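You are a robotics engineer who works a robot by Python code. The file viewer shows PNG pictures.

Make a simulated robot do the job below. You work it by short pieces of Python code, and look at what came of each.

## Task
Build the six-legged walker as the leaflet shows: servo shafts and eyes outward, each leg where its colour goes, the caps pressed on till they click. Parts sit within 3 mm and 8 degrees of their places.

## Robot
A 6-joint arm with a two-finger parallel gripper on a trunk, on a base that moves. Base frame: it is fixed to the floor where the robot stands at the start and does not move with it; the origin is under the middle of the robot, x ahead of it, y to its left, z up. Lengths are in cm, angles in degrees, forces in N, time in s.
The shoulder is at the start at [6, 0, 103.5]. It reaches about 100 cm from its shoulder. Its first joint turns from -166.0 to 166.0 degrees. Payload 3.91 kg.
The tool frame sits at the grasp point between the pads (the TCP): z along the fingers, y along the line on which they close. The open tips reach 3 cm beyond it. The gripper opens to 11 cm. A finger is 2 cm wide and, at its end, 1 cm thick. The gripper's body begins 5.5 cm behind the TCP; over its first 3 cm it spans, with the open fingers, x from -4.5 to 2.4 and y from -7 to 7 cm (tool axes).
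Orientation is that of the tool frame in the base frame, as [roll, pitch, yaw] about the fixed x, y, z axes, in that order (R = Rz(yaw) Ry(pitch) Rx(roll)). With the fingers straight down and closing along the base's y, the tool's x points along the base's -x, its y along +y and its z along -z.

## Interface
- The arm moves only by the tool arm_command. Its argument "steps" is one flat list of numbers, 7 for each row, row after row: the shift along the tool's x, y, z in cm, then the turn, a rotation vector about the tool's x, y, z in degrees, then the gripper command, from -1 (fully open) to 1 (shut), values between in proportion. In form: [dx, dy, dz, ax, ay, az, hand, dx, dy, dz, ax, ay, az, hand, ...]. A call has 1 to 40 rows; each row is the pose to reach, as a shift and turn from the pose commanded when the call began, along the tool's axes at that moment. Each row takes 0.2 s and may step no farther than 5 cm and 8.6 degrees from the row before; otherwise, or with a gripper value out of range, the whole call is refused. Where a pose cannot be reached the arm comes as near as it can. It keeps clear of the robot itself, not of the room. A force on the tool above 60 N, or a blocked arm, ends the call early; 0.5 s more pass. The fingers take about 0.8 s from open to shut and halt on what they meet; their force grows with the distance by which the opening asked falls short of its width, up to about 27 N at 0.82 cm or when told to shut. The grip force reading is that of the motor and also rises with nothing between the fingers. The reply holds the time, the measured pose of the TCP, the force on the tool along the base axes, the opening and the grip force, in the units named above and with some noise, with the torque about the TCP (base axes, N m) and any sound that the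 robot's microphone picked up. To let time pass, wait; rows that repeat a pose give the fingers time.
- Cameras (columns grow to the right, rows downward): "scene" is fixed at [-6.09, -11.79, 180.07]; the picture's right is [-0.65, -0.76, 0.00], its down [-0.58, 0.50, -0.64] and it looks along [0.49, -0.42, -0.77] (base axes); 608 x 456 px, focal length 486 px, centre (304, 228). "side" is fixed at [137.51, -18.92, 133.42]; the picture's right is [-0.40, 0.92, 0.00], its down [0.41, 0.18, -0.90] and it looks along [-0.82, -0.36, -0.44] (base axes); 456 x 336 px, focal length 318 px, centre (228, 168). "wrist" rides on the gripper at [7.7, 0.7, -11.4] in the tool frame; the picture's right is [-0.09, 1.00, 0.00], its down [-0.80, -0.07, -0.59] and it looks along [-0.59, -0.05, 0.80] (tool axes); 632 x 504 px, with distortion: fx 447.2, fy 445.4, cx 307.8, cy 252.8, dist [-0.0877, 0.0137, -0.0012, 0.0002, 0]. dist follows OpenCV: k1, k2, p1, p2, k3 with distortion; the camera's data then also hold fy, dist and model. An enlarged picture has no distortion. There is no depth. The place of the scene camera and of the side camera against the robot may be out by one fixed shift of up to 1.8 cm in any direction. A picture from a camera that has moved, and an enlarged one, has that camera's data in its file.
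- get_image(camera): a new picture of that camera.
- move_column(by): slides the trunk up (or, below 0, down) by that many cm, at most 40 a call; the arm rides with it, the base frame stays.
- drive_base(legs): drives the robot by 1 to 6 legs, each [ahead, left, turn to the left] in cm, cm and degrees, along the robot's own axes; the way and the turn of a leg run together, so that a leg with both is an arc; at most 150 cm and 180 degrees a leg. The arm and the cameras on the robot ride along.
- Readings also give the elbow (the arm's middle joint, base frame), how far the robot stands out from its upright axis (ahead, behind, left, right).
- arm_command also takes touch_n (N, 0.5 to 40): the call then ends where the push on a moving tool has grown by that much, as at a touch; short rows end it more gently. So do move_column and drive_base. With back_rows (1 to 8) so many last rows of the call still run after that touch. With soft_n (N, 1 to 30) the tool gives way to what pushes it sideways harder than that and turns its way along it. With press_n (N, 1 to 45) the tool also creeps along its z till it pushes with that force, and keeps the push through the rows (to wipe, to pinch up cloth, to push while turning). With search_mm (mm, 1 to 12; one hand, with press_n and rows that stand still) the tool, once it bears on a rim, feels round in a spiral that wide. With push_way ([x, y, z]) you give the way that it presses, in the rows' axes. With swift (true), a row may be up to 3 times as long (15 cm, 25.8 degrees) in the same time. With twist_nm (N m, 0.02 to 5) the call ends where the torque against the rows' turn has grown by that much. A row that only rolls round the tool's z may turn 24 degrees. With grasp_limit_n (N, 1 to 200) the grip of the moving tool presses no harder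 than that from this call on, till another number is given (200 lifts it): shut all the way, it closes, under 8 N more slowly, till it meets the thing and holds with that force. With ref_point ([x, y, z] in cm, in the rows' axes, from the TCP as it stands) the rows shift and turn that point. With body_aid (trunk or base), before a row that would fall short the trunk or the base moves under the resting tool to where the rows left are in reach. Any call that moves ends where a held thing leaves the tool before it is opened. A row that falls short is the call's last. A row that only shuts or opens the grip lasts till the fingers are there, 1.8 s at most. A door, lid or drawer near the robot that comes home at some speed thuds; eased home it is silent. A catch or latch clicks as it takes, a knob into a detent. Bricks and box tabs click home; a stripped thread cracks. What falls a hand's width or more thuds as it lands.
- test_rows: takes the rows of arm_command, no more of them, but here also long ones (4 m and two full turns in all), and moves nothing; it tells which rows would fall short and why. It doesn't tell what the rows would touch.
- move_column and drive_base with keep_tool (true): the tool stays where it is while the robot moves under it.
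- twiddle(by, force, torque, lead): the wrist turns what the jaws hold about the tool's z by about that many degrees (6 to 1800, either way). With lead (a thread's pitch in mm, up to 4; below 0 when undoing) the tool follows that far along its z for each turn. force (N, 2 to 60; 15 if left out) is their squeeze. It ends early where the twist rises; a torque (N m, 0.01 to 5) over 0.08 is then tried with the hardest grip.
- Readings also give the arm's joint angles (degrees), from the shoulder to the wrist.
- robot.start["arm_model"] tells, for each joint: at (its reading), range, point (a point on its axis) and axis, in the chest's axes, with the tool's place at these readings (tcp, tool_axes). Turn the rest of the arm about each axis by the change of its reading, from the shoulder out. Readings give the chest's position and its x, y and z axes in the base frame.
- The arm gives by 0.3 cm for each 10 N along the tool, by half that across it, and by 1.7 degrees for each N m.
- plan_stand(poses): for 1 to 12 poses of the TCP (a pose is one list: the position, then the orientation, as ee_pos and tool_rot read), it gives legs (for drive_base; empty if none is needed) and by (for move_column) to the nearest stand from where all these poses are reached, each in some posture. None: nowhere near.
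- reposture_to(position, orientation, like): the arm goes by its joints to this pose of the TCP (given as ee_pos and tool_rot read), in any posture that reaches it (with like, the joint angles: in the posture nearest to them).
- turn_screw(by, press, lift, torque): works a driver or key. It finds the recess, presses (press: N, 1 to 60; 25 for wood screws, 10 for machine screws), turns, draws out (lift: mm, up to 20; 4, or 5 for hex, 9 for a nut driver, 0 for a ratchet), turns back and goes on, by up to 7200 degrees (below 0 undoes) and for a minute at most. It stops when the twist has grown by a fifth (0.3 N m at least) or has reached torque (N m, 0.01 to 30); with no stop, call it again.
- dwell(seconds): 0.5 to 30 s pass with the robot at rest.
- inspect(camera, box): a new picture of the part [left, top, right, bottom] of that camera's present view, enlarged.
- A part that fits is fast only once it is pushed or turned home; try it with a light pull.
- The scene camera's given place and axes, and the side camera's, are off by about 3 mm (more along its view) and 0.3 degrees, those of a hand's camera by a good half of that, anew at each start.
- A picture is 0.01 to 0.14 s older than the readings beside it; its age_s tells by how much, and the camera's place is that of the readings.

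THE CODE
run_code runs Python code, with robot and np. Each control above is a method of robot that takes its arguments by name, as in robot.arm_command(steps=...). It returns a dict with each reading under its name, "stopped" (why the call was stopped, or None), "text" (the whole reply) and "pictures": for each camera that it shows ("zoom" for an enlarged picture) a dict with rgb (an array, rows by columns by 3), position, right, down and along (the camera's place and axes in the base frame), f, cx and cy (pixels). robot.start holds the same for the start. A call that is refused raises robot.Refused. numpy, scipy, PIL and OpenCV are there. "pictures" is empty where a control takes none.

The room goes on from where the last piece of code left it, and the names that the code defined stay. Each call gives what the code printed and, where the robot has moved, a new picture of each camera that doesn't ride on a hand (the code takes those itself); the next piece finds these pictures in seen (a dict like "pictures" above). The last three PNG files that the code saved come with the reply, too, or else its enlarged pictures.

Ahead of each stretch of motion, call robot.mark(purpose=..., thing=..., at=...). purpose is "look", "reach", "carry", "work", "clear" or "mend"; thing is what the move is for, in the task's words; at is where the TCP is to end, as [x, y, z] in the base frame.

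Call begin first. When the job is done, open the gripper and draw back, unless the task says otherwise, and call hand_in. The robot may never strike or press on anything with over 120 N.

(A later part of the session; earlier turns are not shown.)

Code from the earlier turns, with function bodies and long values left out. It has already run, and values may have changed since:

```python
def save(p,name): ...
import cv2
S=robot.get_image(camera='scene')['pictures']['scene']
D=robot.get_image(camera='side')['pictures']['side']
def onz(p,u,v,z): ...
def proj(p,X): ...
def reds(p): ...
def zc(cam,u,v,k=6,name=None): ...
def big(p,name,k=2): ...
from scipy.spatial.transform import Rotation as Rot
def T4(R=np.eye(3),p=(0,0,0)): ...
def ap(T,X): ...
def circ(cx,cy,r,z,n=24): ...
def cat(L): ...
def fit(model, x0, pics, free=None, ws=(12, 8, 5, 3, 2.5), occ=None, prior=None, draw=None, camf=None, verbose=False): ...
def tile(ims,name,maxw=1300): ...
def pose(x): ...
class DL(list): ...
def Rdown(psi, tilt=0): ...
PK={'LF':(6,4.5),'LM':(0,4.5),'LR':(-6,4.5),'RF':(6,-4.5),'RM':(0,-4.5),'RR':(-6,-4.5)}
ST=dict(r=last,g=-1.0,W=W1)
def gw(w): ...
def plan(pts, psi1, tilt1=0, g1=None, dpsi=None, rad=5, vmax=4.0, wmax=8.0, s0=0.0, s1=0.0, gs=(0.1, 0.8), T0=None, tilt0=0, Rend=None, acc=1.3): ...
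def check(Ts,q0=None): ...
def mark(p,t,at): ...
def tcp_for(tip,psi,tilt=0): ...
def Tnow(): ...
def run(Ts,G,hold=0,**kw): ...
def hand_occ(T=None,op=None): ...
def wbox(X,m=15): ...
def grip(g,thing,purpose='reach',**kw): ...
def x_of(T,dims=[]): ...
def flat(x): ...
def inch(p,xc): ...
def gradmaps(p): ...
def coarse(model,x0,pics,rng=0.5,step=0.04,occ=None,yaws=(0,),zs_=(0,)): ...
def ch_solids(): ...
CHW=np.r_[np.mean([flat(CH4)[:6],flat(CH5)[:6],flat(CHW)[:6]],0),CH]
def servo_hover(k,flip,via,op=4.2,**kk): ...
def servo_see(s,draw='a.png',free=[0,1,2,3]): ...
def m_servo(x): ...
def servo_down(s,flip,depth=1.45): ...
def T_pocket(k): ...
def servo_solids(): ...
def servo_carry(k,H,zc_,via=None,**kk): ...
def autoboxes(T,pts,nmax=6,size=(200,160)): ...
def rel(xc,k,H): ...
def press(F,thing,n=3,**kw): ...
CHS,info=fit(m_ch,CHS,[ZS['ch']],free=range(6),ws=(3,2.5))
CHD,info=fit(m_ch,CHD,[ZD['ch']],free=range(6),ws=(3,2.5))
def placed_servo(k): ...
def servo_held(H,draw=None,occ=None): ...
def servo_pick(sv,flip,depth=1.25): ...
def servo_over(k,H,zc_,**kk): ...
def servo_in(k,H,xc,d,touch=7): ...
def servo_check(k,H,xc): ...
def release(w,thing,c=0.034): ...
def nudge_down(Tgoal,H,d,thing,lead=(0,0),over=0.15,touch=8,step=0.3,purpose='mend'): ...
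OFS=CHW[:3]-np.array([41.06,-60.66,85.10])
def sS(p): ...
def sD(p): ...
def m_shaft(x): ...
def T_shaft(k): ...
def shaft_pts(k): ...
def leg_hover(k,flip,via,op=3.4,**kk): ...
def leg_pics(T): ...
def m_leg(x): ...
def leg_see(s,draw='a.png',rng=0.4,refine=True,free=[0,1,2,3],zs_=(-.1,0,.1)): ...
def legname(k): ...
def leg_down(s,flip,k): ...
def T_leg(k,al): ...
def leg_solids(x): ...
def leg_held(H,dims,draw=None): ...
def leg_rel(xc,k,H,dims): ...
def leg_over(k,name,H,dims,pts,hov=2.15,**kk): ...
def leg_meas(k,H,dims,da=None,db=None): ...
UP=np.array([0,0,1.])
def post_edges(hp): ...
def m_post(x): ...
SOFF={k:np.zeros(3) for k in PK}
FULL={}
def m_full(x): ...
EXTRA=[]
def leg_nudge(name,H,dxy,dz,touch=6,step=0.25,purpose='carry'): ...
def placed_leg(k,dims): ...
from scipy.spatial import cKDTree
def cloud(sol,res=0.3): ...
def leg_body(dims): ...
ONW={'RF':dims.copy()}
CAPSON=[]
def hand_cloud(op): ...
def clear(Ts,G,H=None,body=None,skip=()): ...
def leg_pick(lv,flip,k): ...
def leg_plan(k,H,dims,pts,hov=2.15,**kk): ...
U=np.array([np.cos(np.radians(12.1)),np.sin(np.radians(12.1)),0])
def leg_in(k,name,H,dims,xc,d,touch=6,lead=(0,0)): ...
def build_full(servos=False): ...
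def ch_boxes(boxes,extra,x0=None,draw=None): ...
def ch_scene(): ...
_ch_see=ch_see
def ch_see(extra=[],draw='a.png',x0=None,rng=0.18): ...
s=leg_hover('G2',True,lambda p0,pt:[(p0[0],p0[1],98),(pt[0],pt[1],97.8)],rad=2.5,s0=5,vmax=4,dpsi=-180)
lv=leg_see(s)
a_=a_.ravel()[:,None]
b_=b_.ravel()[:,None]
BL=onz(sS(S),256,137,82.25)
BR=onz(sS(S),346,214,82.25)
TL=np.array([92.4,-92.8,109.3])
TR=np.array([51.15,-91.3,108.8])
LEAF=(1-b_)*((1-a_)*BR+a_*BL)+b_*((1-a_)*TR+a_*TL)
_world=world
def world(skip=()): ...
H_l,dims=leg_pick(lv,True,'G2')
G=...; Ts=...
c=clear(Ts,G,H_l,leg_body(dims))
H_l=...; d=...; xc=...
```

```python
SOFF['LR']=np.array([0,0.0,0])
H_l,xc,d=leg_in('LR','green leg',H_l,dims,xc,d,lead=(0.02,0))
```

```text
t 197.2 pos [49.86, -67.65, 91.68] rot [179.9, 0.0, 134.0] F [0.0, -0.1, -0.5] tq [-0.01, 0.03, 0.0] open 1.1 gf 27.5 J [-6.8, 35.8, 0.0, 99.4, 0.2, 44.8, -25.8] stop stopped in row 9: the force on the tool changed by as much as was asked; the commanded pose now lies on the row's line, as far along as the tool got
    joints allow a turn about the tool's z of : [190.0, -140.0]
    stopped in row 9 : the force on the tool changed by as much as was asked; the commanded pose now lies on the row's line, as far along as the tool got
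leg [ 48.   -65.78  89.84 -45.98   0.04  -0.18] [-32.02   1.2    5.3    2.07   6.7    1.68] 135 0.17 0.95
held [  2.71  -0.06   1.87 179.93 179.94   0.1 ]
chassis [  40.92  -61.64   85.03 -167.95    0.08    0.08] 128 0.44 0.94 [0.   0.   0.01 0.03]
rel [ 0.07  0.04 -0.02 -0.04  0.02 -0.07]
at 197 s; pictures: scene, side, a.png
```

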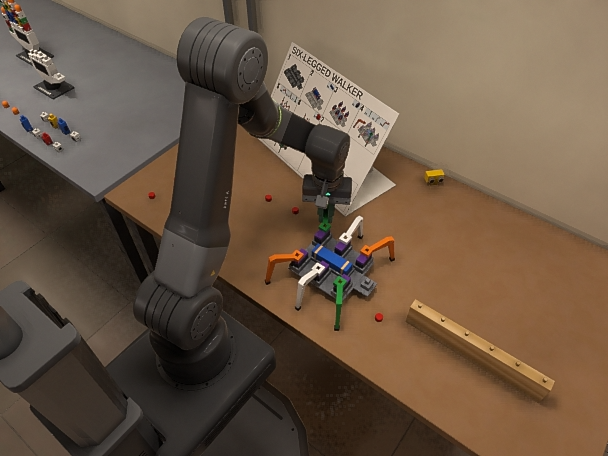

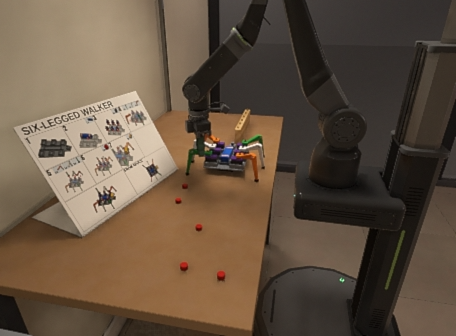

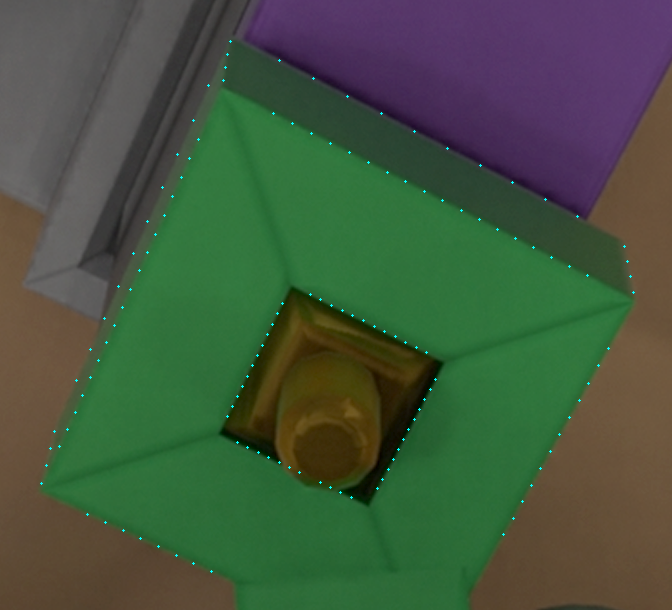

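```python
def m_cap(x,C=None):
    r_,Hc,z0,bv=x[6:10]
    E=[circ(0,0,r_,z0,40),circ(0,0,r_-bv*0.3,Hc-bv*0.3,40)]; P,Tn=cat(E); return pose(x),P,Tn,[('c',0,0,r_-bv*.3+0.015,z0-.03,Hc-bv*.3+0.03)]
CP=[0.85,1.2,0.0,0.08]
ZTB=82.23
capuv={'c1':(152,194.5),'c2':(177,178.5),'c3':(214.5,199),'c4':(268.5,197),'c5':(295,209.5),'c6':(379,316.5)}
CAP={}; Snow=robot.get_image(camera='scene')['pictures']['scene']; print(reds(Snow))
for k,uv in capuv.items(): CAP[k]=np.r_[onz(sS(S),*uv,ZTB+0.8)[:2],ZTB,0,0,0,CP]; print(k,CAP[k][:2])
pw=wbox(ap(pose(CAP['c5']),[[a,b,c] for a in(-1.2,1.2) for b in(-1.2,1.2) for c in(0,1.3)]),6)
z1=zc('side',221,274,20); z2=zc('scene',379,316,24)
tile([(255*(z['rgb']/255.)**0.7).astype(np.uint8) for z in (pw,z1,z2)],'a.png',1800)
for nm,p,k in[('side',sD(z1),'c1'),('scene',sS(z2),'c6'),('wrist',pw,'c5')]:
    x=coarse(m_cap,CAP[k],[p],rng=0.8,step=0.04); x,info=fit(m_cap,x,[p],free=[0,1,6,7],ws=(14,10,6,4,3),draw='b.png' if nm=='side' else ('c.png' if nm=='wrist' else None)); print(nm,x[:3],x[6:],info)
```

```text
[(array([ 45.3, 136.6]), np.int32(10)), (array([151.11, 193.89]), np.int32(18)), (array([268. , 196.5]), np.int32(16)), (array([294.64, 209.09]), np.int32(11)), (array([378.81, 316.26]), np.int32(42))]
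c1 [ 91.42 -41.  ]
c2 [ 92.39 -49.51]
c3 [ 78.82 -53.14]
c4 [ 69.83 -64.82]
c5 [ 61.57 -67.39]
c6 [ 24.39 -61.03]
side [ 91.5  -40.83  82.23] [0.9  1.07 0.   0.08] {'n': 62, 'med': 0.37, 'inl': 0.97, 'sd': array([0.01, 0.  , 0.  , 0.01])}
scene [ 24.31 -60.98  82.23] [0.91 1.02 0.   0.08] {'n': 64, 'med': 0.23, 'inl': 0.94, 'sd': array([0.  , 0.  , 0.  , 0.01])}
wrist [ 61.49 -67.53  82.23] [0.9  1.08 0.   0.08] {'n': 61, 'med': 0.34, 'inl': 0.79, 'sd': array([0.  , 0.  , 0.  , 0.01])}
at 197 s; pictures: a.png, b.png, c.png
```

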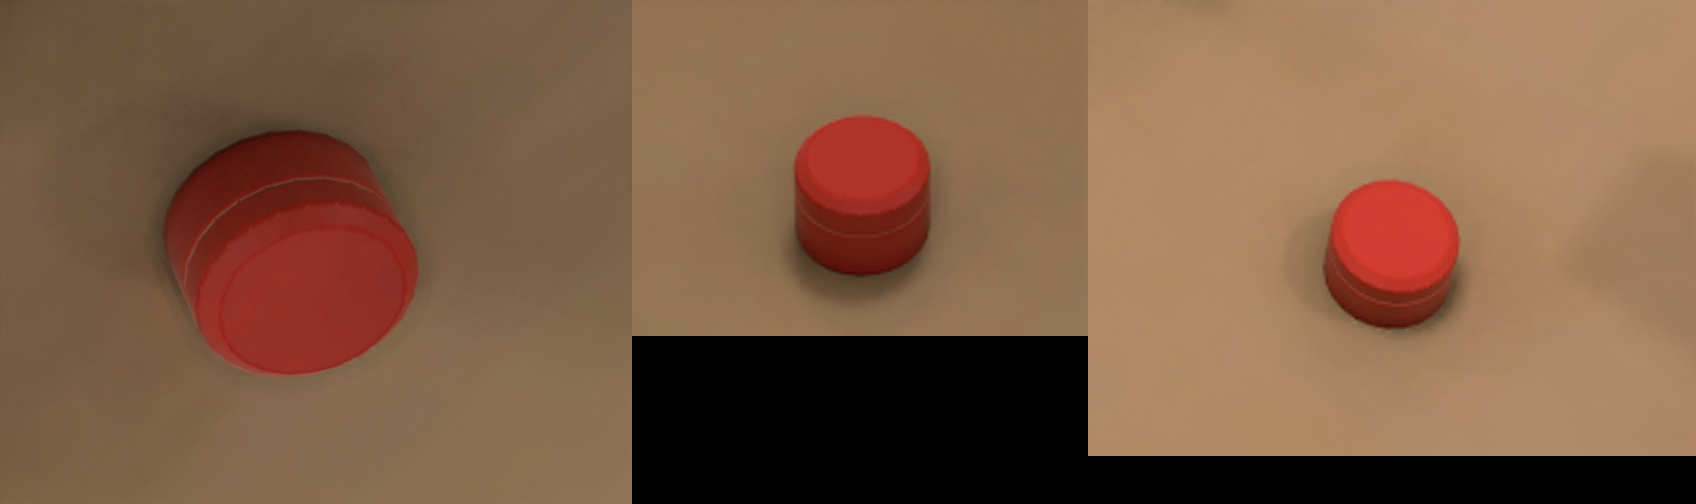

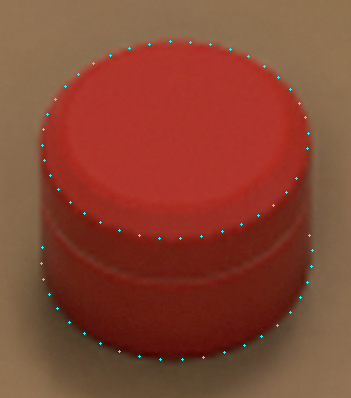

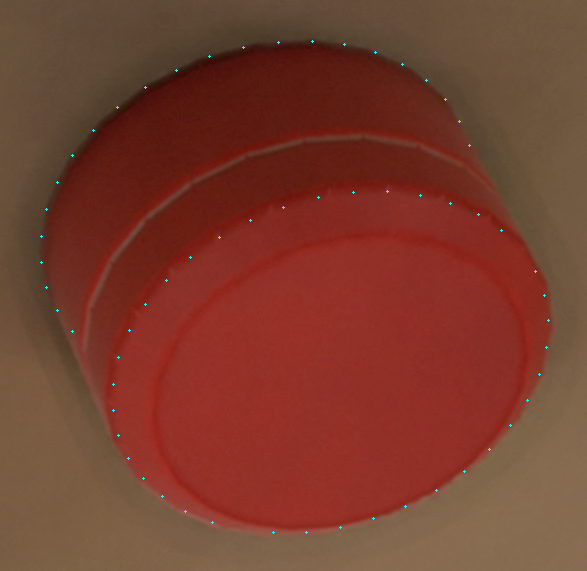

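```python
def m_cap(x):
    r_,h1,h2,rt,Hc=x[6:11]
    E=[circ(0,0,r_,0,40),circ(0,0,r_,h1,40),circ(0,0,r_,h2,40),circ(0,0,rt,Hc,40)]; P,Tn=cat(E); return pose(x),P,Tn,[('c',0,0,r_+0.02,-0.03,h2+.02),('c',0,0,rt+0.02,0,Hc+.02)]
CP=[0.895,0.68,1.05,0.75,1.2]
x,info=fit(m_cap,np.r_[x[:6],CP],[pw],free=[0,1,2,7,8,9,10],ws=(10,6,4,3),draw='a.png'); print(x,info)
for k in CAP: CAP[k]=np.r_[CAP[k][:6],CP]
CAP['c5'][:2]=[61.5,-67.5]; CAP['c6'][:2]=[24.33,-61.0]; CAP['c1'][:2]=[91.45,-40.9]
ONW['LR']=dims.copy(); placed_leg('LR',dims); tree=world()
for ps in (102,120,134,150,165,180):
    f,b=hand_cloud(3.6); T=T4(Rdown(ps),(61.5,-67.5,85.1)); print(ps,round(tree.query(ap(T,np.vstack([f,b])))[0].min(),1))
```

```text
[ 61.37 -67.49  82.38   0.     0.     0.     0.9    0.68   1.02   0.74   1.21] {'n': 122, 'med': 0.46, 'inl': 0.85, 'sd': array([0.03, 0.01, 0.04, 0.  , 0.01, 0.  , 0.01])}
102 1.7
120 1.5
134 1.6
150 3.4
165 3.7
180 2.6
at 197 s; pictures: a.png
```

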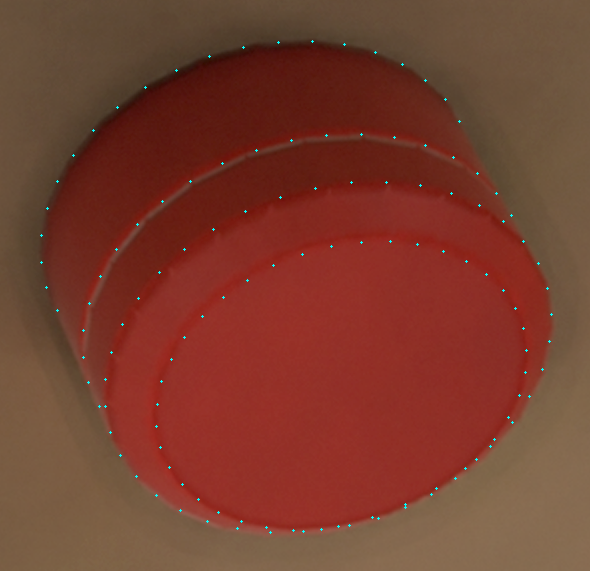

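```python
CP=[0.897,0.68,1.03,0.745,1.2]
for k in CAP: CAP[k][6:]=CP
def cap_hover(k,psi,via,op=3.6,minc=1.0,**kk):
    s=CAP[k].copy(); pt=tcp_for((s[0],s[1],ZTB+2.3),psi); p0=Tnow()[:3,3]
    kk.setdefault('rad',3); kk.setdefault('s0',3); kk.setdefault('s1',2)
    Ts,G=plan(list(via(p0,pt))+[pt],psi,g1=gw(op),**kk); Q,e=check(Ts); c=clear(Ts,G)
    if e>0.3 or c[3:-2].min()<minc: raise Exception('path')
    mark('reach','cap',pt); run(Ts,G); return s
def cap_see(s,draw='a.png',rng=0.5,free=[0,1,2],zs_=(0,)):
    p=wbox(ap(pose(s),[[a,b,c] for a in(-1.3,1.3) for b in(-1.3,1.3) for c in(0,1.3)]),4)
    x=coarse(m_cap,s,[p],rng=rng,step=0.02,zs_=zs_); x,info=fit(m_cap,x,[p],free=free,ws=(8,5,3,2.5),draw=draw); print('cap',x[:3],info); return x
r=release(3.2,'green leg')
s=cap_hover('c5',155,lambda p0,pt:[(p0[0],p0[1],96.5),(pt[0],pt[1],96.0)],s0=4,vmax=3.5)
cv=cap_see(s); save(ST['W'],'b.png')
zs=ch_scene(); big(zs,'c.png')
```

```text
t 197.9 pos [50.01, -67.78, 91.63] rot [179.9, 0.0, 134.0] F [0.3, -0.1, 0.1] tq [-0.03, -0.01, -0.01] open 3.2 gf 0.0 J [-6.8, 36.0, 0.0, 99.2, 0.2, 44.8, -25.8] stop None
    mean force : [-0.25, 0.58, 0.52]
    joints allow a turn about the tool's z of : [190.0, -140.0]
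    dev [ 0.06 -0.03 -0.12 -0.05  0.09 -0.02]
rows 10 ik err 0.0 q end [-21.  44.  95.   0.  41. -33.] min [-21.  31.  93.   0.  41. -33.] max [ -7.  44.  99.   0.  53. -24.]
clearance [1.  1.  1.3 1.9 2.7 4.7 5.8 5.4 4.6 4.4]
t 200.5 pos [61.5, -67.6, 87.04] rot [-179.9, -0.5, 154.9] F [-0.1, 0.4, 0.2] tq [0.06, 0.02, 0.0] open 3.57 gf 0.0 J [-20.6, 44.0, 0.0, 94.7, -0.3, 41.6, -32.5] stop None
    joints allow a turn about the tool's z of : [200.0, -140.0]
    dev [-0.05 -0.09 -0.05  0.03  0.5   0.14]
cap [ 61.41 -67.49  82.38] {'n': 119, 'med': 0.57, 'inl': 0.89, 'sd': array([0.01, 0.  , 0.02])}
scene: chassis shift [ 0.   -0.01  0.   -0.  ] {'n': 554, 'med': 0.17, 'inl': 0.98, 'sd': array([0.  , 0.  , 0.02])}
at 201 s; pictures: scene, side, a.png, b.png, c.png
```

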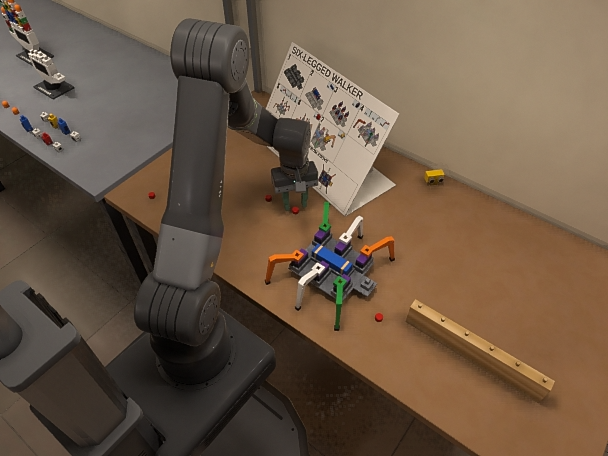

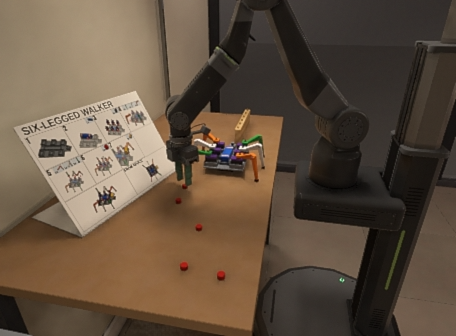

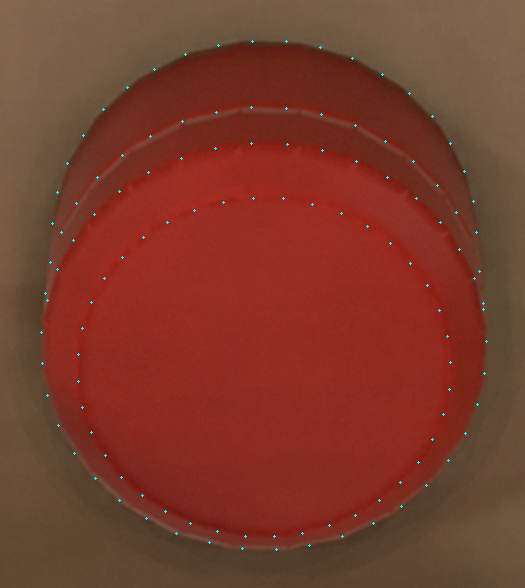

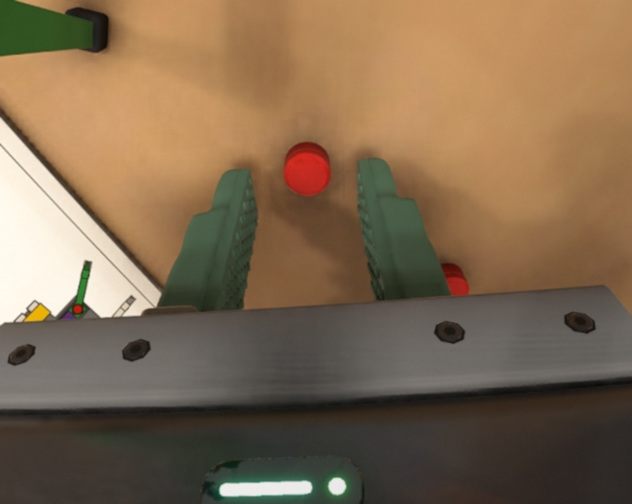

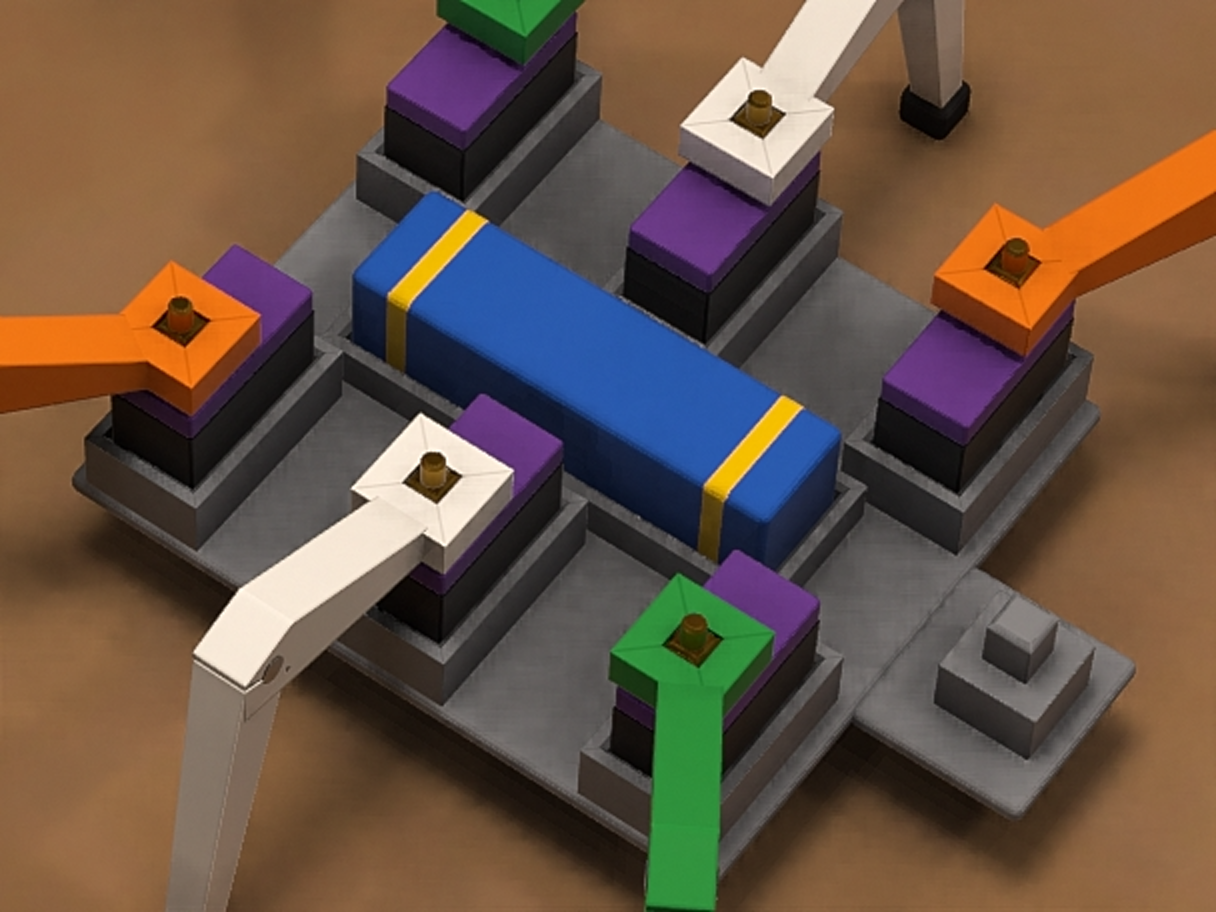

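```python
HUB={}
def hubs_meas(keys,draw=None):
    ims=DL()
    for k in keys:
        X=ap(pose(CHS),T_leg(k,0)[:3,3]); zs=zc('scene',*proj(S,X)[0],8); zd=zc('side',*proj(D,ap(pose(CHD),T_leg(k,0)[:3,3]))[0],8)
        oc=FULL['m'][2]+[('T',T_leg(j,ONW[j][0]),leg_body(ONW[j])) for j in ONW if j!=k]+[('T',np.linalg.inv(pose(CHW)),hand_occ())]
        x0=x_of(T_leg(k,ONW[k][0]),ONW[k]); pics=[inch(zs,CHS),inch(zd,CHD)]
        x,info=fit(m_leg,x0,pics,free=[0,1,2,3],occ=oc,ws=(6,4,3,2.5),draw=ims); HUB[k]=x; print(k,x[:4]-x0[:4],info['n'],info['med'],info['inl'])
    if draw: tile([cv2.resize(i,None,fx=.5,fy=.5,interpolation=cv2.INTER_AREA) for i in ims],draw)
hubs_meas(PK,'a.png')
def cap_pick(cv,psi,tip=0.2):
    g=tcp_for((cv[0],cv[1],cv[2]+tip),psi); p0=Tnow()[:3,3]
    Ts,G=plan([(g[0],g[1],p0[2]-0.8),g],psi,rad=0.6,s1=0.8,vmax=0.6,acc=0.4,g1=gw(3.0),gs=(0.3,1)); mark('reach','cap',g)
    r=run(Ts,G,touch_n=4)
    c2=cap_see(cv,None,rng=0.25); Ho=np.linalg.inv(Tnow())@pose(c2); print('H open',Ho[:3,3])
    if abs(Ho[1,3])>0.3 or abs(Ho[0,3]-0.1)>0.4: raise Exception('off')
    r=grip(1.0,'cap')
    if not 1.5<r['opening']<1.9: raise Exception('grip')
    x=x_of(Tnow()@Ho,CP); c3=cap_see(x,'b.png',rng=0.2,free=[0,1]); H=np.linalg.inv(Tnow())@pose(c3); print('H',H[:3,3]); return H
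H_c=cap_pick(cv,155)
zd=zc('side',185,182,10); save(zd,'c.png')
```

```text
LF [ 0.01 -0.02 -0.01 -0.41] 283 0.33 0.95
LM [-0.05  0.05 -0.01 -0.32] 298 0.29 0.86
LR [-0.03  0.04  0.   -0.03] 259 0.17 0.93
RF [ 0.02 -0.03  0.   -0.1 ] 280 0.39 0.88
RM [ 0.01  0.04 -0.01  0.79] 299 0.39 0.83
RR [-0.04  0.05 -0.01  1.05] 275 0.49 0.86
t 201.7 pos [61.58, -67.58, 85.13] rot [179.9, -0.4, 154.8] F [0.4, -0.2, -0.3] tq [0.0, 0.01, 0.01] open 3.0 gf 0.1 J [-20.5, 46.3, 0.0, 95.1, -0.2, 38.9, -32.7] stop None
    joints allow a turn about the tool's z of : [200.0, -140.0]
    dev [ 0.03 -0.01 -0.12 -0.08  0.33  0.21]
cap [ 61.4  -67.48  82.35] {'n': 120, 'med': 0.49, 'inl': 0.85, 'sd': array([0.01, 0.  , 0.02])}
H open [ 0.13 -0.03  2.77]
t 202.7 pos [61.55, -67.6, 85.09] rot [180.0, -0.1, 154.9] F [-0.1, -0.4, 0.0] tq [-0.03, -0.01, 0.01] open 1.72 gf 27.2 J [-20.5, 46.3, 0.0, 95.2, -0.1, 38.6, -32.9] stop None
    mean force : [-0.32, 0.02, 0.17]
    joints allow a turn about the tool's z of : [200.0, -140.0]
    dev [ 0.03 -0.06 -0.1   0.08 -0.04  0.01]
cap [ 61.42 -67.54  82.3 ] {'n': 93, 'med': 0.48, 'inl': 0.88, 'sd': array([0., 0.])}
H [ 0.11 -0.06  2.77]
at 203 s; pictures: scene, side, a.png, b.png, c.png
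```

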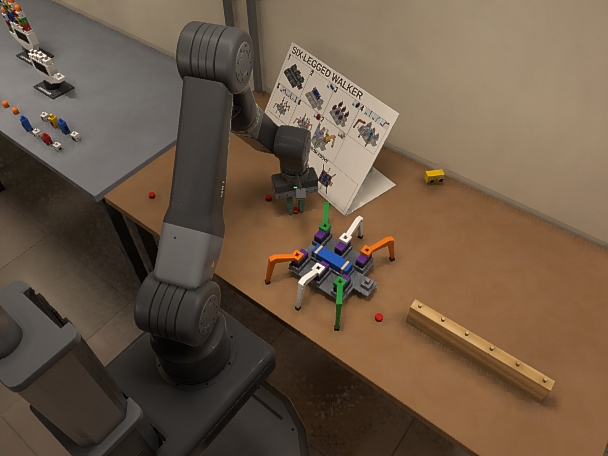

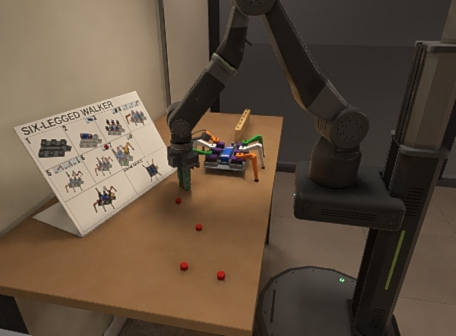

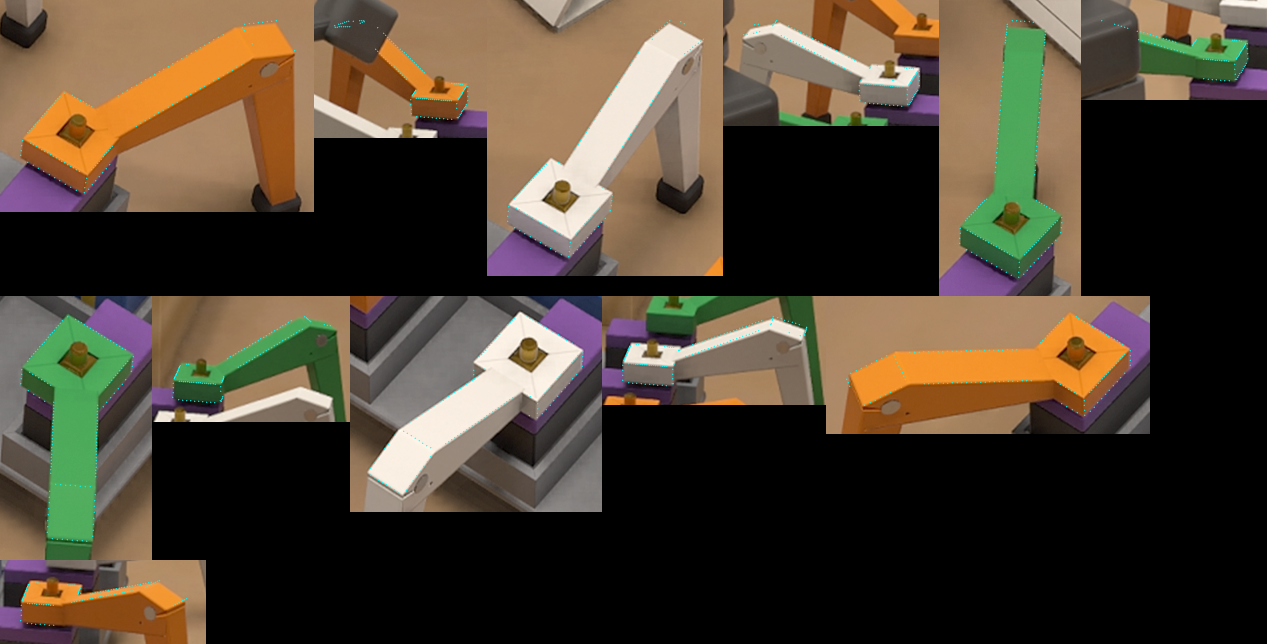

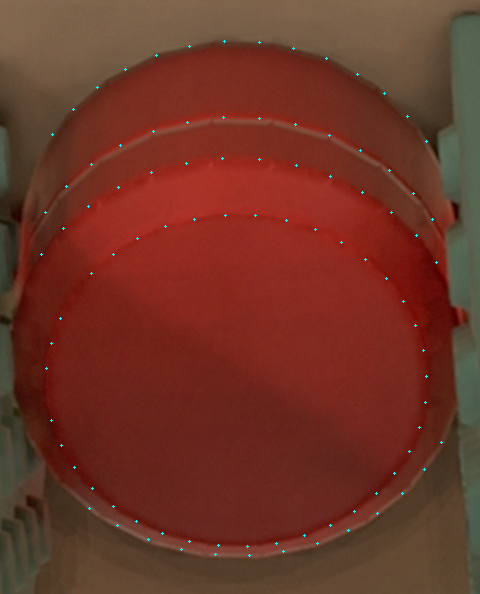

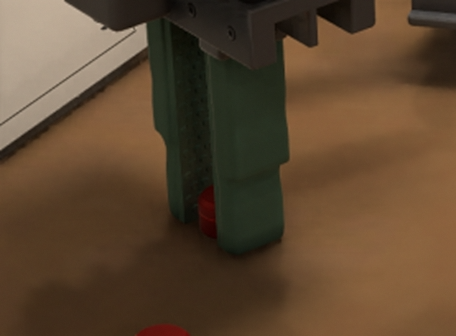

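```python
def build_full2():
    build_full(); P,Tn,sol=FULL['m']; E=[(P,Tn)]; sol=list(sol)
    for k,x in HUB.items():
        T,P,Tn,s_=m_leg(x); keep=(P[:,0]<4.5)&(np.linalg.norm(P[:,:2],axis=1)>0.8)&(P[:,2]>-0.85)
        E.append((ap(T,P[keep]),Tn[keep]@T[:3,:3].T)); sol.append(('T',T,s_+[('b',(7.5,-.7,-7.6),(9,.7,-6.5))]))
        if k in CAPSON: sol.append(('T',T,[('c',0,0,0.97,0,1.4)]))
    P,Tn=cat(E); FULL['m']=(P,Tn,sol)
EXTRA.clear(); build_full2()
def pin_xy(k): return HUB[k][:2]
def cap_target(xc,k,z): return ap(pose(flat(xc)),[*pin_xy(k),z])
def cap_rel(xc,k,H):
    Tc=pose(xc); c=ap(np.linalg.inv(Tc),(Tnow()@H)[:3,3])-[*pin_xy(k),0]; A=(np.linalg.inv(Tc)@Tnow())[:3,:3]
    return c,np.array([c[:2]@A[:2,0],c[:2]@A[:2,1],c[2]])
def cap_meas(k,H,da='a.png',db=None,free=[0,1]):
    c3=cap_see(x_of(Tnow()@H,CP),db,rng=0.1,free=free); H=np.linalg.inv(Tnow())@pose(c3)
    xc=ch_see([('T',Tnow()@H,[('c',0,0,1.0,-0.05,1.25)])],draw=da); c,ct=cap_rel(xc,k,H); print('H',H[:3,3],'rel chassis',c,'rel tool',ct); return H,xc,c
def cap_over(k,H,psi,via,**kk):
    pt=cap_target(CHW,k,6.05)-Rdown(psi)@H[:3,3]; p0=Tnow()[:3,3]
    kk.setdefault('rad',2.5); kk.setdefault('s0',3); kk.setdefault('s1',1.5); kk.setdefault('acc',1.1)
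    Ts,G=plan(list(via(p0,pt))+[pt],psi,**kk); Q,e=check(Ts); c=clear(Ts,G,H,[('c',0,0,.9,0,1.2)])
    if e>0.3 or c[1:-3].min()<1.0: raise Exception('path')
    mark('carry','cap',pt); run(Ts,G); return cap_meas(k,H)
H_c,xc,c=cap_over('LR',H_c,134,lambda p0,pt:[(p0[0],p0[1],96.6),(pt[0],pt[1],96.6)],vmax=3.2)
save(ST['W'],'b.png')
```

```text
rows 11 ik err 0.0 q end [ -5.  31. 102.   0.  46. -27.] min [-20.  29.  93.  -0.  40. -33.] max [ -5.  45. 102.   0.  54. -25.]
clearance [4.1 4.3 5.5 6.3 5.5 3.5 2.3 2.4 2.5 1.1 0.4]
t 205.4 pos [48.07, -65.71, 93.7] rot [179.9, 0.3, 134.0] F [-0.3, 0.0, -0.7] tq [-0.01, 0.0, 0.0] open 1.72 gf 27.5 J [-5.1, 31.2, 0.0, 102.4, 0.3, 46.1, -27.8] stop None
    joints allow a turn about the tool's z of : [200.0, -140.0]
    dev [-0.13  0.01 -0.01 -0.12 -0.23 -0.08]
cap [ 47.97 -65.69  91.  ] {'n': 94, 'med': 0.48, 'inl': 0.85, 'sd': array([0., 0.])}
chassis [  41.    -61.63   84.89 -167.93    0.08    0.08] 368 0.66 0.73 [0.   0.   0.   0.01]
H [ 0.11 -0.06  2.77] rel chassis [ 0.06 -0.1   6.1 ] rel tool [0.11 0.   6.1 ]
at 205 s; pictures: scene, side, a.png, b.png
```

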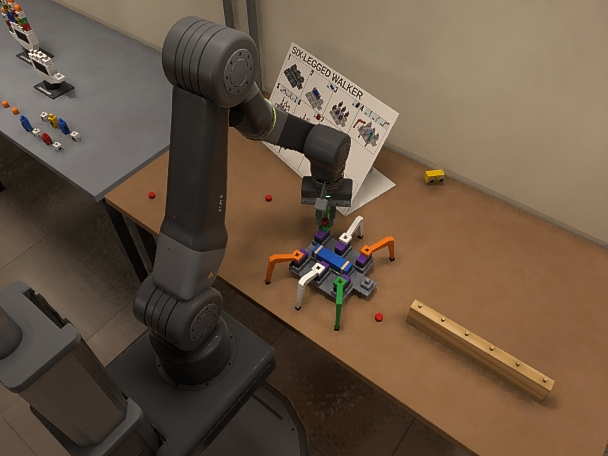

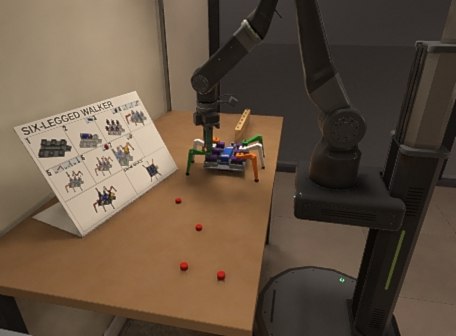

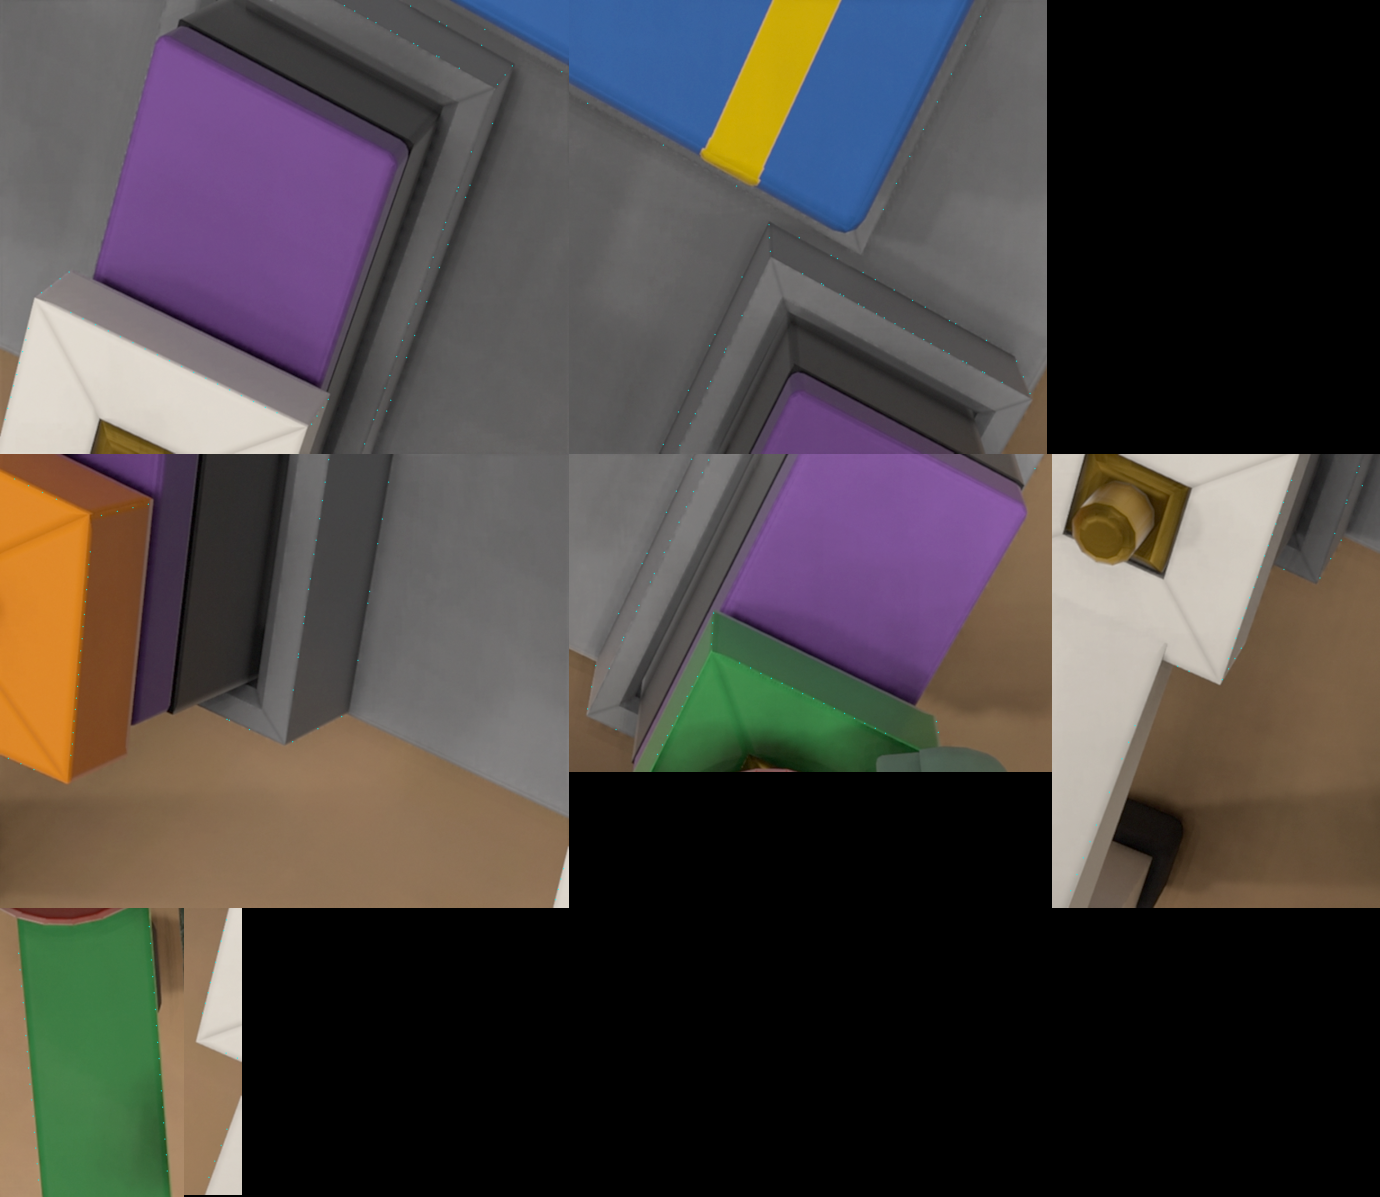

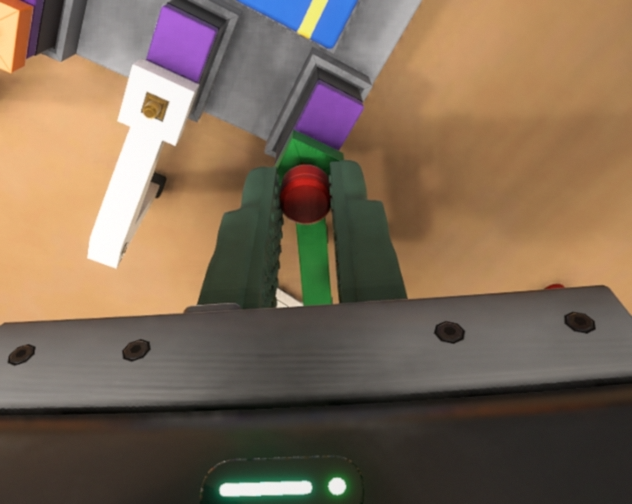

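```python
def cap_down(k,H,xc,c,psi,touch=5,zend=4.7):
    R=Rdown(psi); T0=Tnow(); Ts=[]; z=c[2]
    def at(z): return T4(R,cap_target(xc,k,z)-R@H[:3,3])
    T1=at(z-0.3); dl=np.linalg.inv(T0)@T1
    Ts=[T0@T4(Rot.from_rotvec(Rot.from_matrix(dl[:3,:3]).as_rotvec()*0.8).as_matrix(),dl[:3,3]*[.8,.8,.45]),T1]
    Ts+=[at(v) for v in np.linspace(z-0.3,zend,int(np.ceil((z-0.3-zend)/0.25))+1)[1:]]
    mark('carry','cap',at(4.85)[:3,3]); r=run(Ts,[ST['g']]*len(Ts),touch_n=touch); return cap_meas(k,H,None,'a.png')
H_c,xc,c=cap_down('LR',H_c,xc,c,134)
zs=zc('scene',324,226,14); zd=zc('side',208,142,12); tile([zs['rgb'],zd['rgb']],'b.png')
```

```text
t 207.5 pos [48.03, -65.76, 92.57] rot [179.9, 0.2, 134.0] F [-1.4, 0.5, -1.1] tq [-0.01, 0.1, -0.01] open 1.72 gf 27.0 J [-5.3, 32.7, 0.0, 102.8, 0.1, 44.3, -27.5] stop stopped in row 7: the force on the tool changed by as much as was asked; the commanded pose now lies on the row's line, as far along as the tool got
    joints allow a turn about the tool's z of : [200.0, -140.0]
    heard : snap
    stopped in row 7 : the force on the tool changed by as much as was asked; the commanded pose now lies on the row's line, as far along as the tool got
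cap [ 47.89 -65.71  89.87] {'n': 94, 'med': 0.44, 'inl': 0.84, 'sd': array([0., 0.])}
chassis [  40.84  -61.58   84.94 -167.93    0.08    0.08] 306 0.41 0.76 [0.   0.   0.   0.01]
H [ 0.11 -0.06  2.77] rel chassis [-0.   -0.02  4.91] rel tool [0.02 0.02 4.91]
at 208 s; pictures: scene, side, a.png, b.png
```

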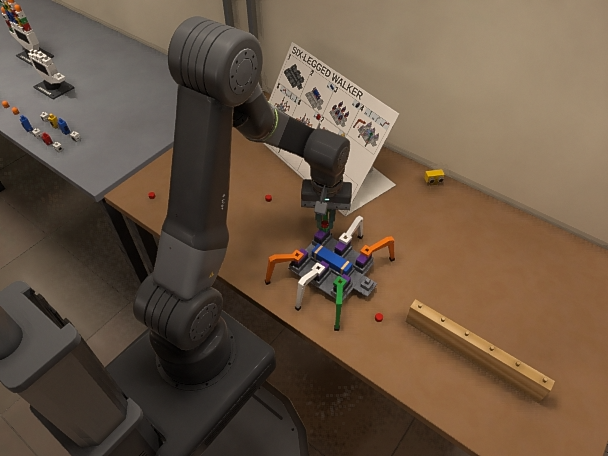

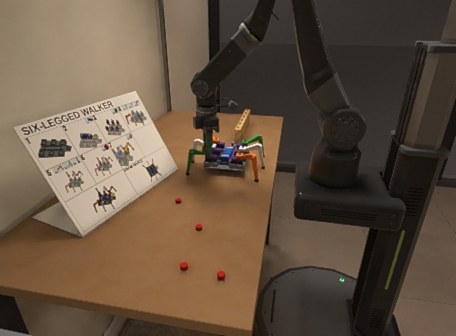

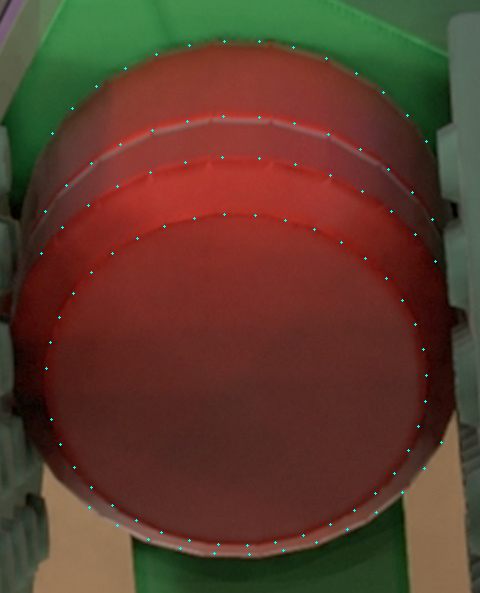

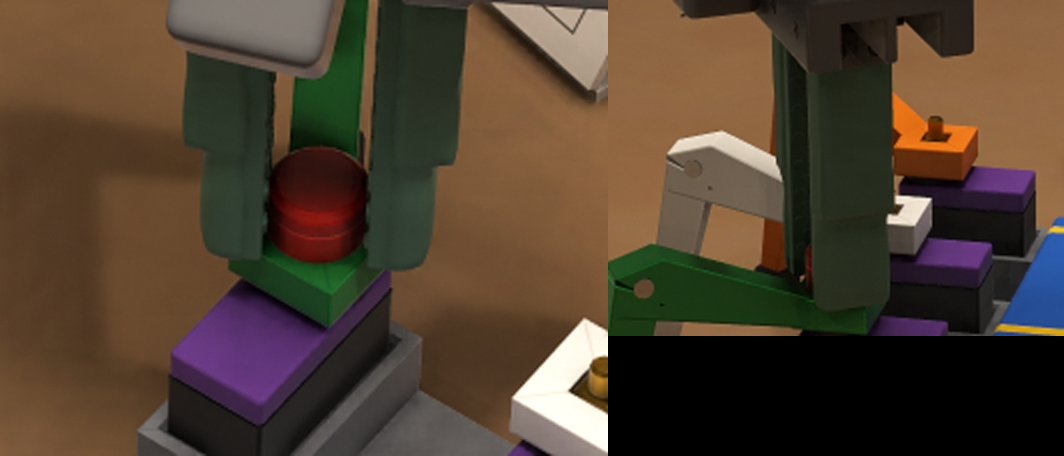

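```python
r=press(14,'cap',n=3); H_c,xc,c=cap_meas('LR',H_c,None,None)
def hub_now(k,xc,draw=None):
    x0=x_of(pose(xc)@pose(HUB[k]),ONW[k]); oc=[('T',Tnow()@H_c,[('c',0,0,1.0,-0.05,1.25)])]
    X=ap(pose(CHS),HUB[k][:3]); zs=zc('scene',*proj(S,X)[0],8); zd=zc('side',*proj(D,ap(pose(CHD),HUB[k][:3]))[0],8); return zs,zd
zs0,zd0=hub_now('LR',xc)
F=ST['r']['ft_force'][2]; T=Tnow(); Tc=T4(np.eye(3),(0,0,-0.036*F))@T; ST['T']=Tc
mark('work','cap',T[:3,3]+[0,0,.25]); r=run([T4(np.eye(3),(0,0,z))@T for z in(0,0.12,0.25)],[1.0]*3,touch_n=20)
H_c,xc,c=cap_meas('LR',H_c,None,None)
zs1,zd1=hub_now('LR',xc); tile([zs0['rgb'],zs1['rgb'],zd0['rgb'],zd1['rgb']],'a.png')
```

```text
t 208.2 pos [48.04, -65.78, 92.53] rot [-179.9, 0.3, 134.2] F [-2.1, -0.1, 14.8] tq [0.04, 0.04, 0.02] open 1.72 gf 27.2 J [-5.3, 32.9, 0.0, 102.8, 0.0, 44.1, -27.4] stop None
    mean force : [-1.24, -0.37, 11.01]
    joints allow a turn about the tool's z of : [200.0, -140.0]
cap [ 47.99 -65.72  89.74] {'n': 94, 'med': 0.44, 'inl': 0.88, 'sd': array([0., 0.])}
chassis [  40.92  -61.58   84.85 -167.8     0.08    0.08] 327 0.46 0.76 [0.   0.   0.   0.01]
H [ 0.11 -0.06  2.77] rel chassis [-0.01  0.01  4.88] rel tool [-0.01  0.    4.88]
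t 209.2 pos [48.21, -65.72, 92.74] rot [-180.0, -0.1, 134.0] F [-2.2, 0.0, -1.5] tq [-0.02, 0.14, 0.07] open 1.72 gf 27.1 J [-5.5, 32.7, 0.0, 102.7, -0.2, 44.6, -27.1] stop None
    joints allow a turn about the tool's z of : [200.0, -140.0]
    dev [ 0.07  0.07 -0.06 -0.09  0.29  0.17]
cap [ 48.02 -65.68  89.96] {'n': 93, 'med': 0.51, 'inl': 0.85, 'sd': array([0., 0.])}
chassis [  40.93  -61.54   84.94 -167.89    0.08    0.08] 285 0.61 0.74 [0.   0.   0.   0.01]
H [ 0.11 -0.06  2.77] rel chassis [-0.04  0.01  5.  ] rel tool [-0.03  0.03  5.  ]
at 209 s; pictures: scene, side, a.png
```

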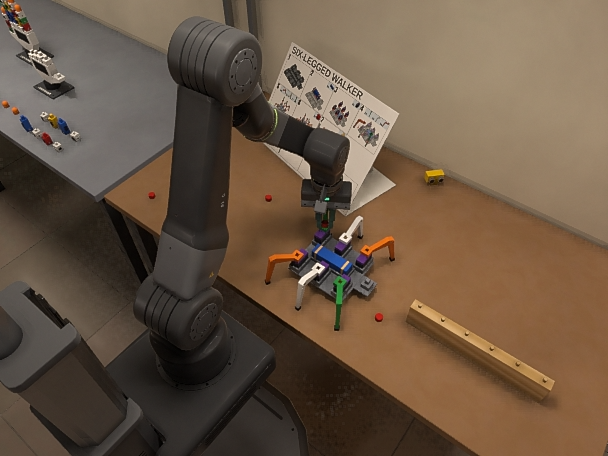

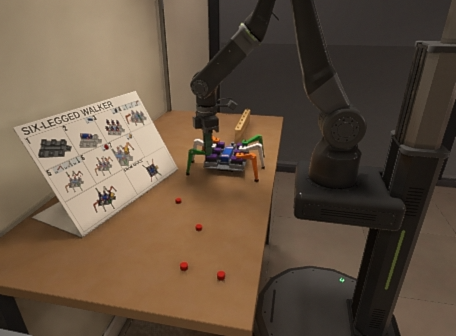

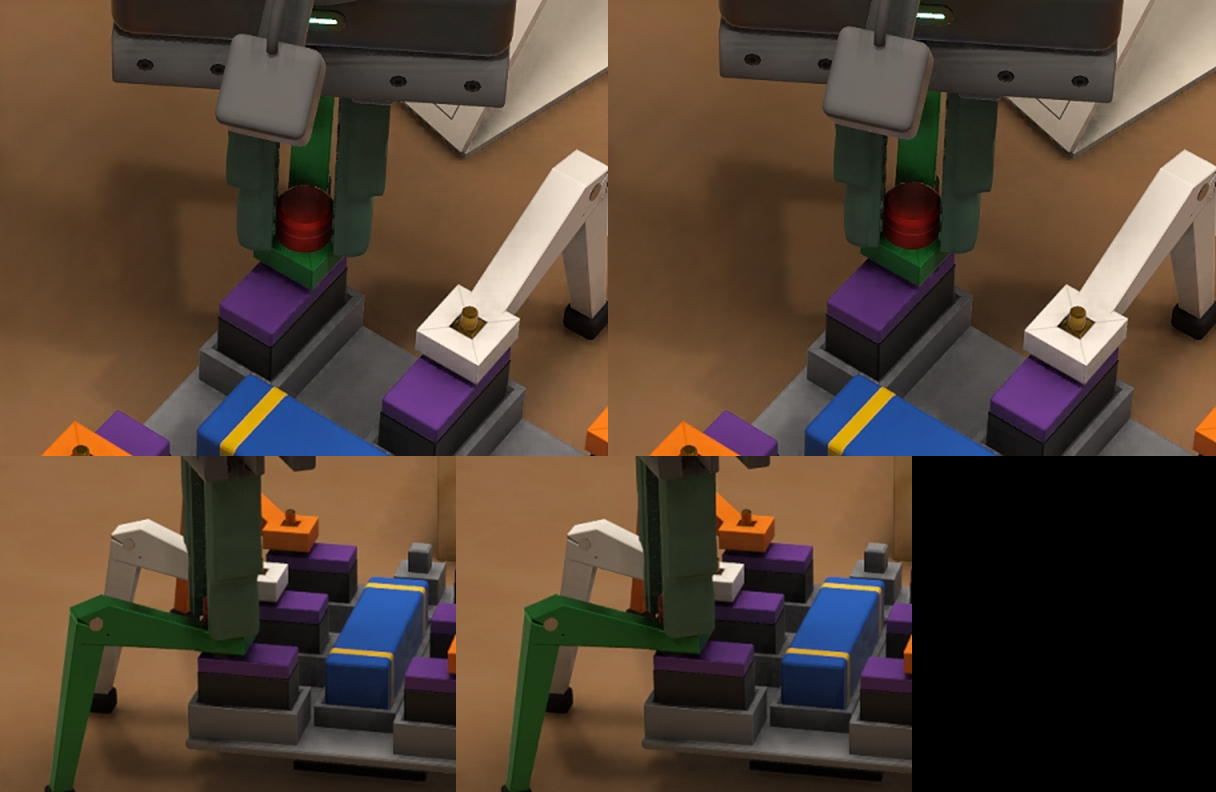

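```python
def shift_px(a,b,box):
    g=lambda i:cv2.cvtColor(i['rgb'],cv2.COLOR_RGB2GRAY).astype(np.float32)
    x0,y0,x1,y1=box; t=g(a)[y0:y1,x0:x1]; m=cv2.matchTemplate(g(b)[y0-8:y1+8,x0-8:x1+8],t,cv2.TM_CCOEFF_NORMED); _,mx,_,l=cv2.minMaxLoc(m); return l[0]-8,l[1]-8,round(mx,3)
print('servo',shift_px(zs0,zs1,(222,285,300,345)),'cap',shift_px(zs0,zs1,(280,185,330,252)),'pocket',shift_px(zs0,zs1,(330,330,370,370)))
T=Tnow(); mark('work','cap',T[:3,3]-[0,0,.15]); r=run([T4(np.eye(3),(0,0,-z))@T for z in(0.12,0.28)],[1.0]*2,touch_n=5)
r=release(3.4,'cap'); CAPSON.append('LR'); build_full2()
x=cap_see(np.r_[cap_target(xc,'LR',4.88),0,0,0,CP],'a.png',rng=0.2); xc=ch_see([],None); print('cap in chassis',ap(np.linalg.inv(pose(xc)),x[:3]))
```

```text
servo (0, -3, 0.991) cap (-1, -3, 0.936) pocket (0, 0, 0.994)
t 210.0 pos [48.04, -65.65, 92.51] rot [-180.0, 0.0, 134.0] F [-1.9, 0.4, 4.4] tq [0.02, 0.12, -0.01] open 1.72 gf 27.4 J [-5.4, 32.8, 0.0, 102.8, -0.1, 44.3, -27.2] stop None
    joints allow a turn about the tool's z of : [200.0, -140.0]
    dev [-0.04  0.04  0.11 -0.06  0.03  0.08]
t 210.9 pos [48.23, -65.75, 92.6] rot [-179.8, -0.2, 134.2] F [-0.2, 0.4, -0.7] tq [0.01, -0.05, -0.02] open 3.39 gf 0.1 J [-5.4, 32.7, 0.0, 102.9, -0.1, 44.4, -27.2] stop None
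    joints allow a turn about the tool's z of : [200.0, -140.0]
    dev [ 0.1  -0.03  0.1   0.07  0.16 -0.1 ]
cap [ 47.97 -65.69  89.75] {'n': 122, 'med': 0.45, 'inl': 0.87, 'sd': array([0.  , 0.01, 0.01])}
chassis [  40.94  -61.61   84.81 -167.87    0.08    0.08] 359 0.67 0.65 [0.   0.   0.   0.01]
cap in chassis [-6.02  5.48  4.92]
at 211 s; pictures: scene, side, a.png
```

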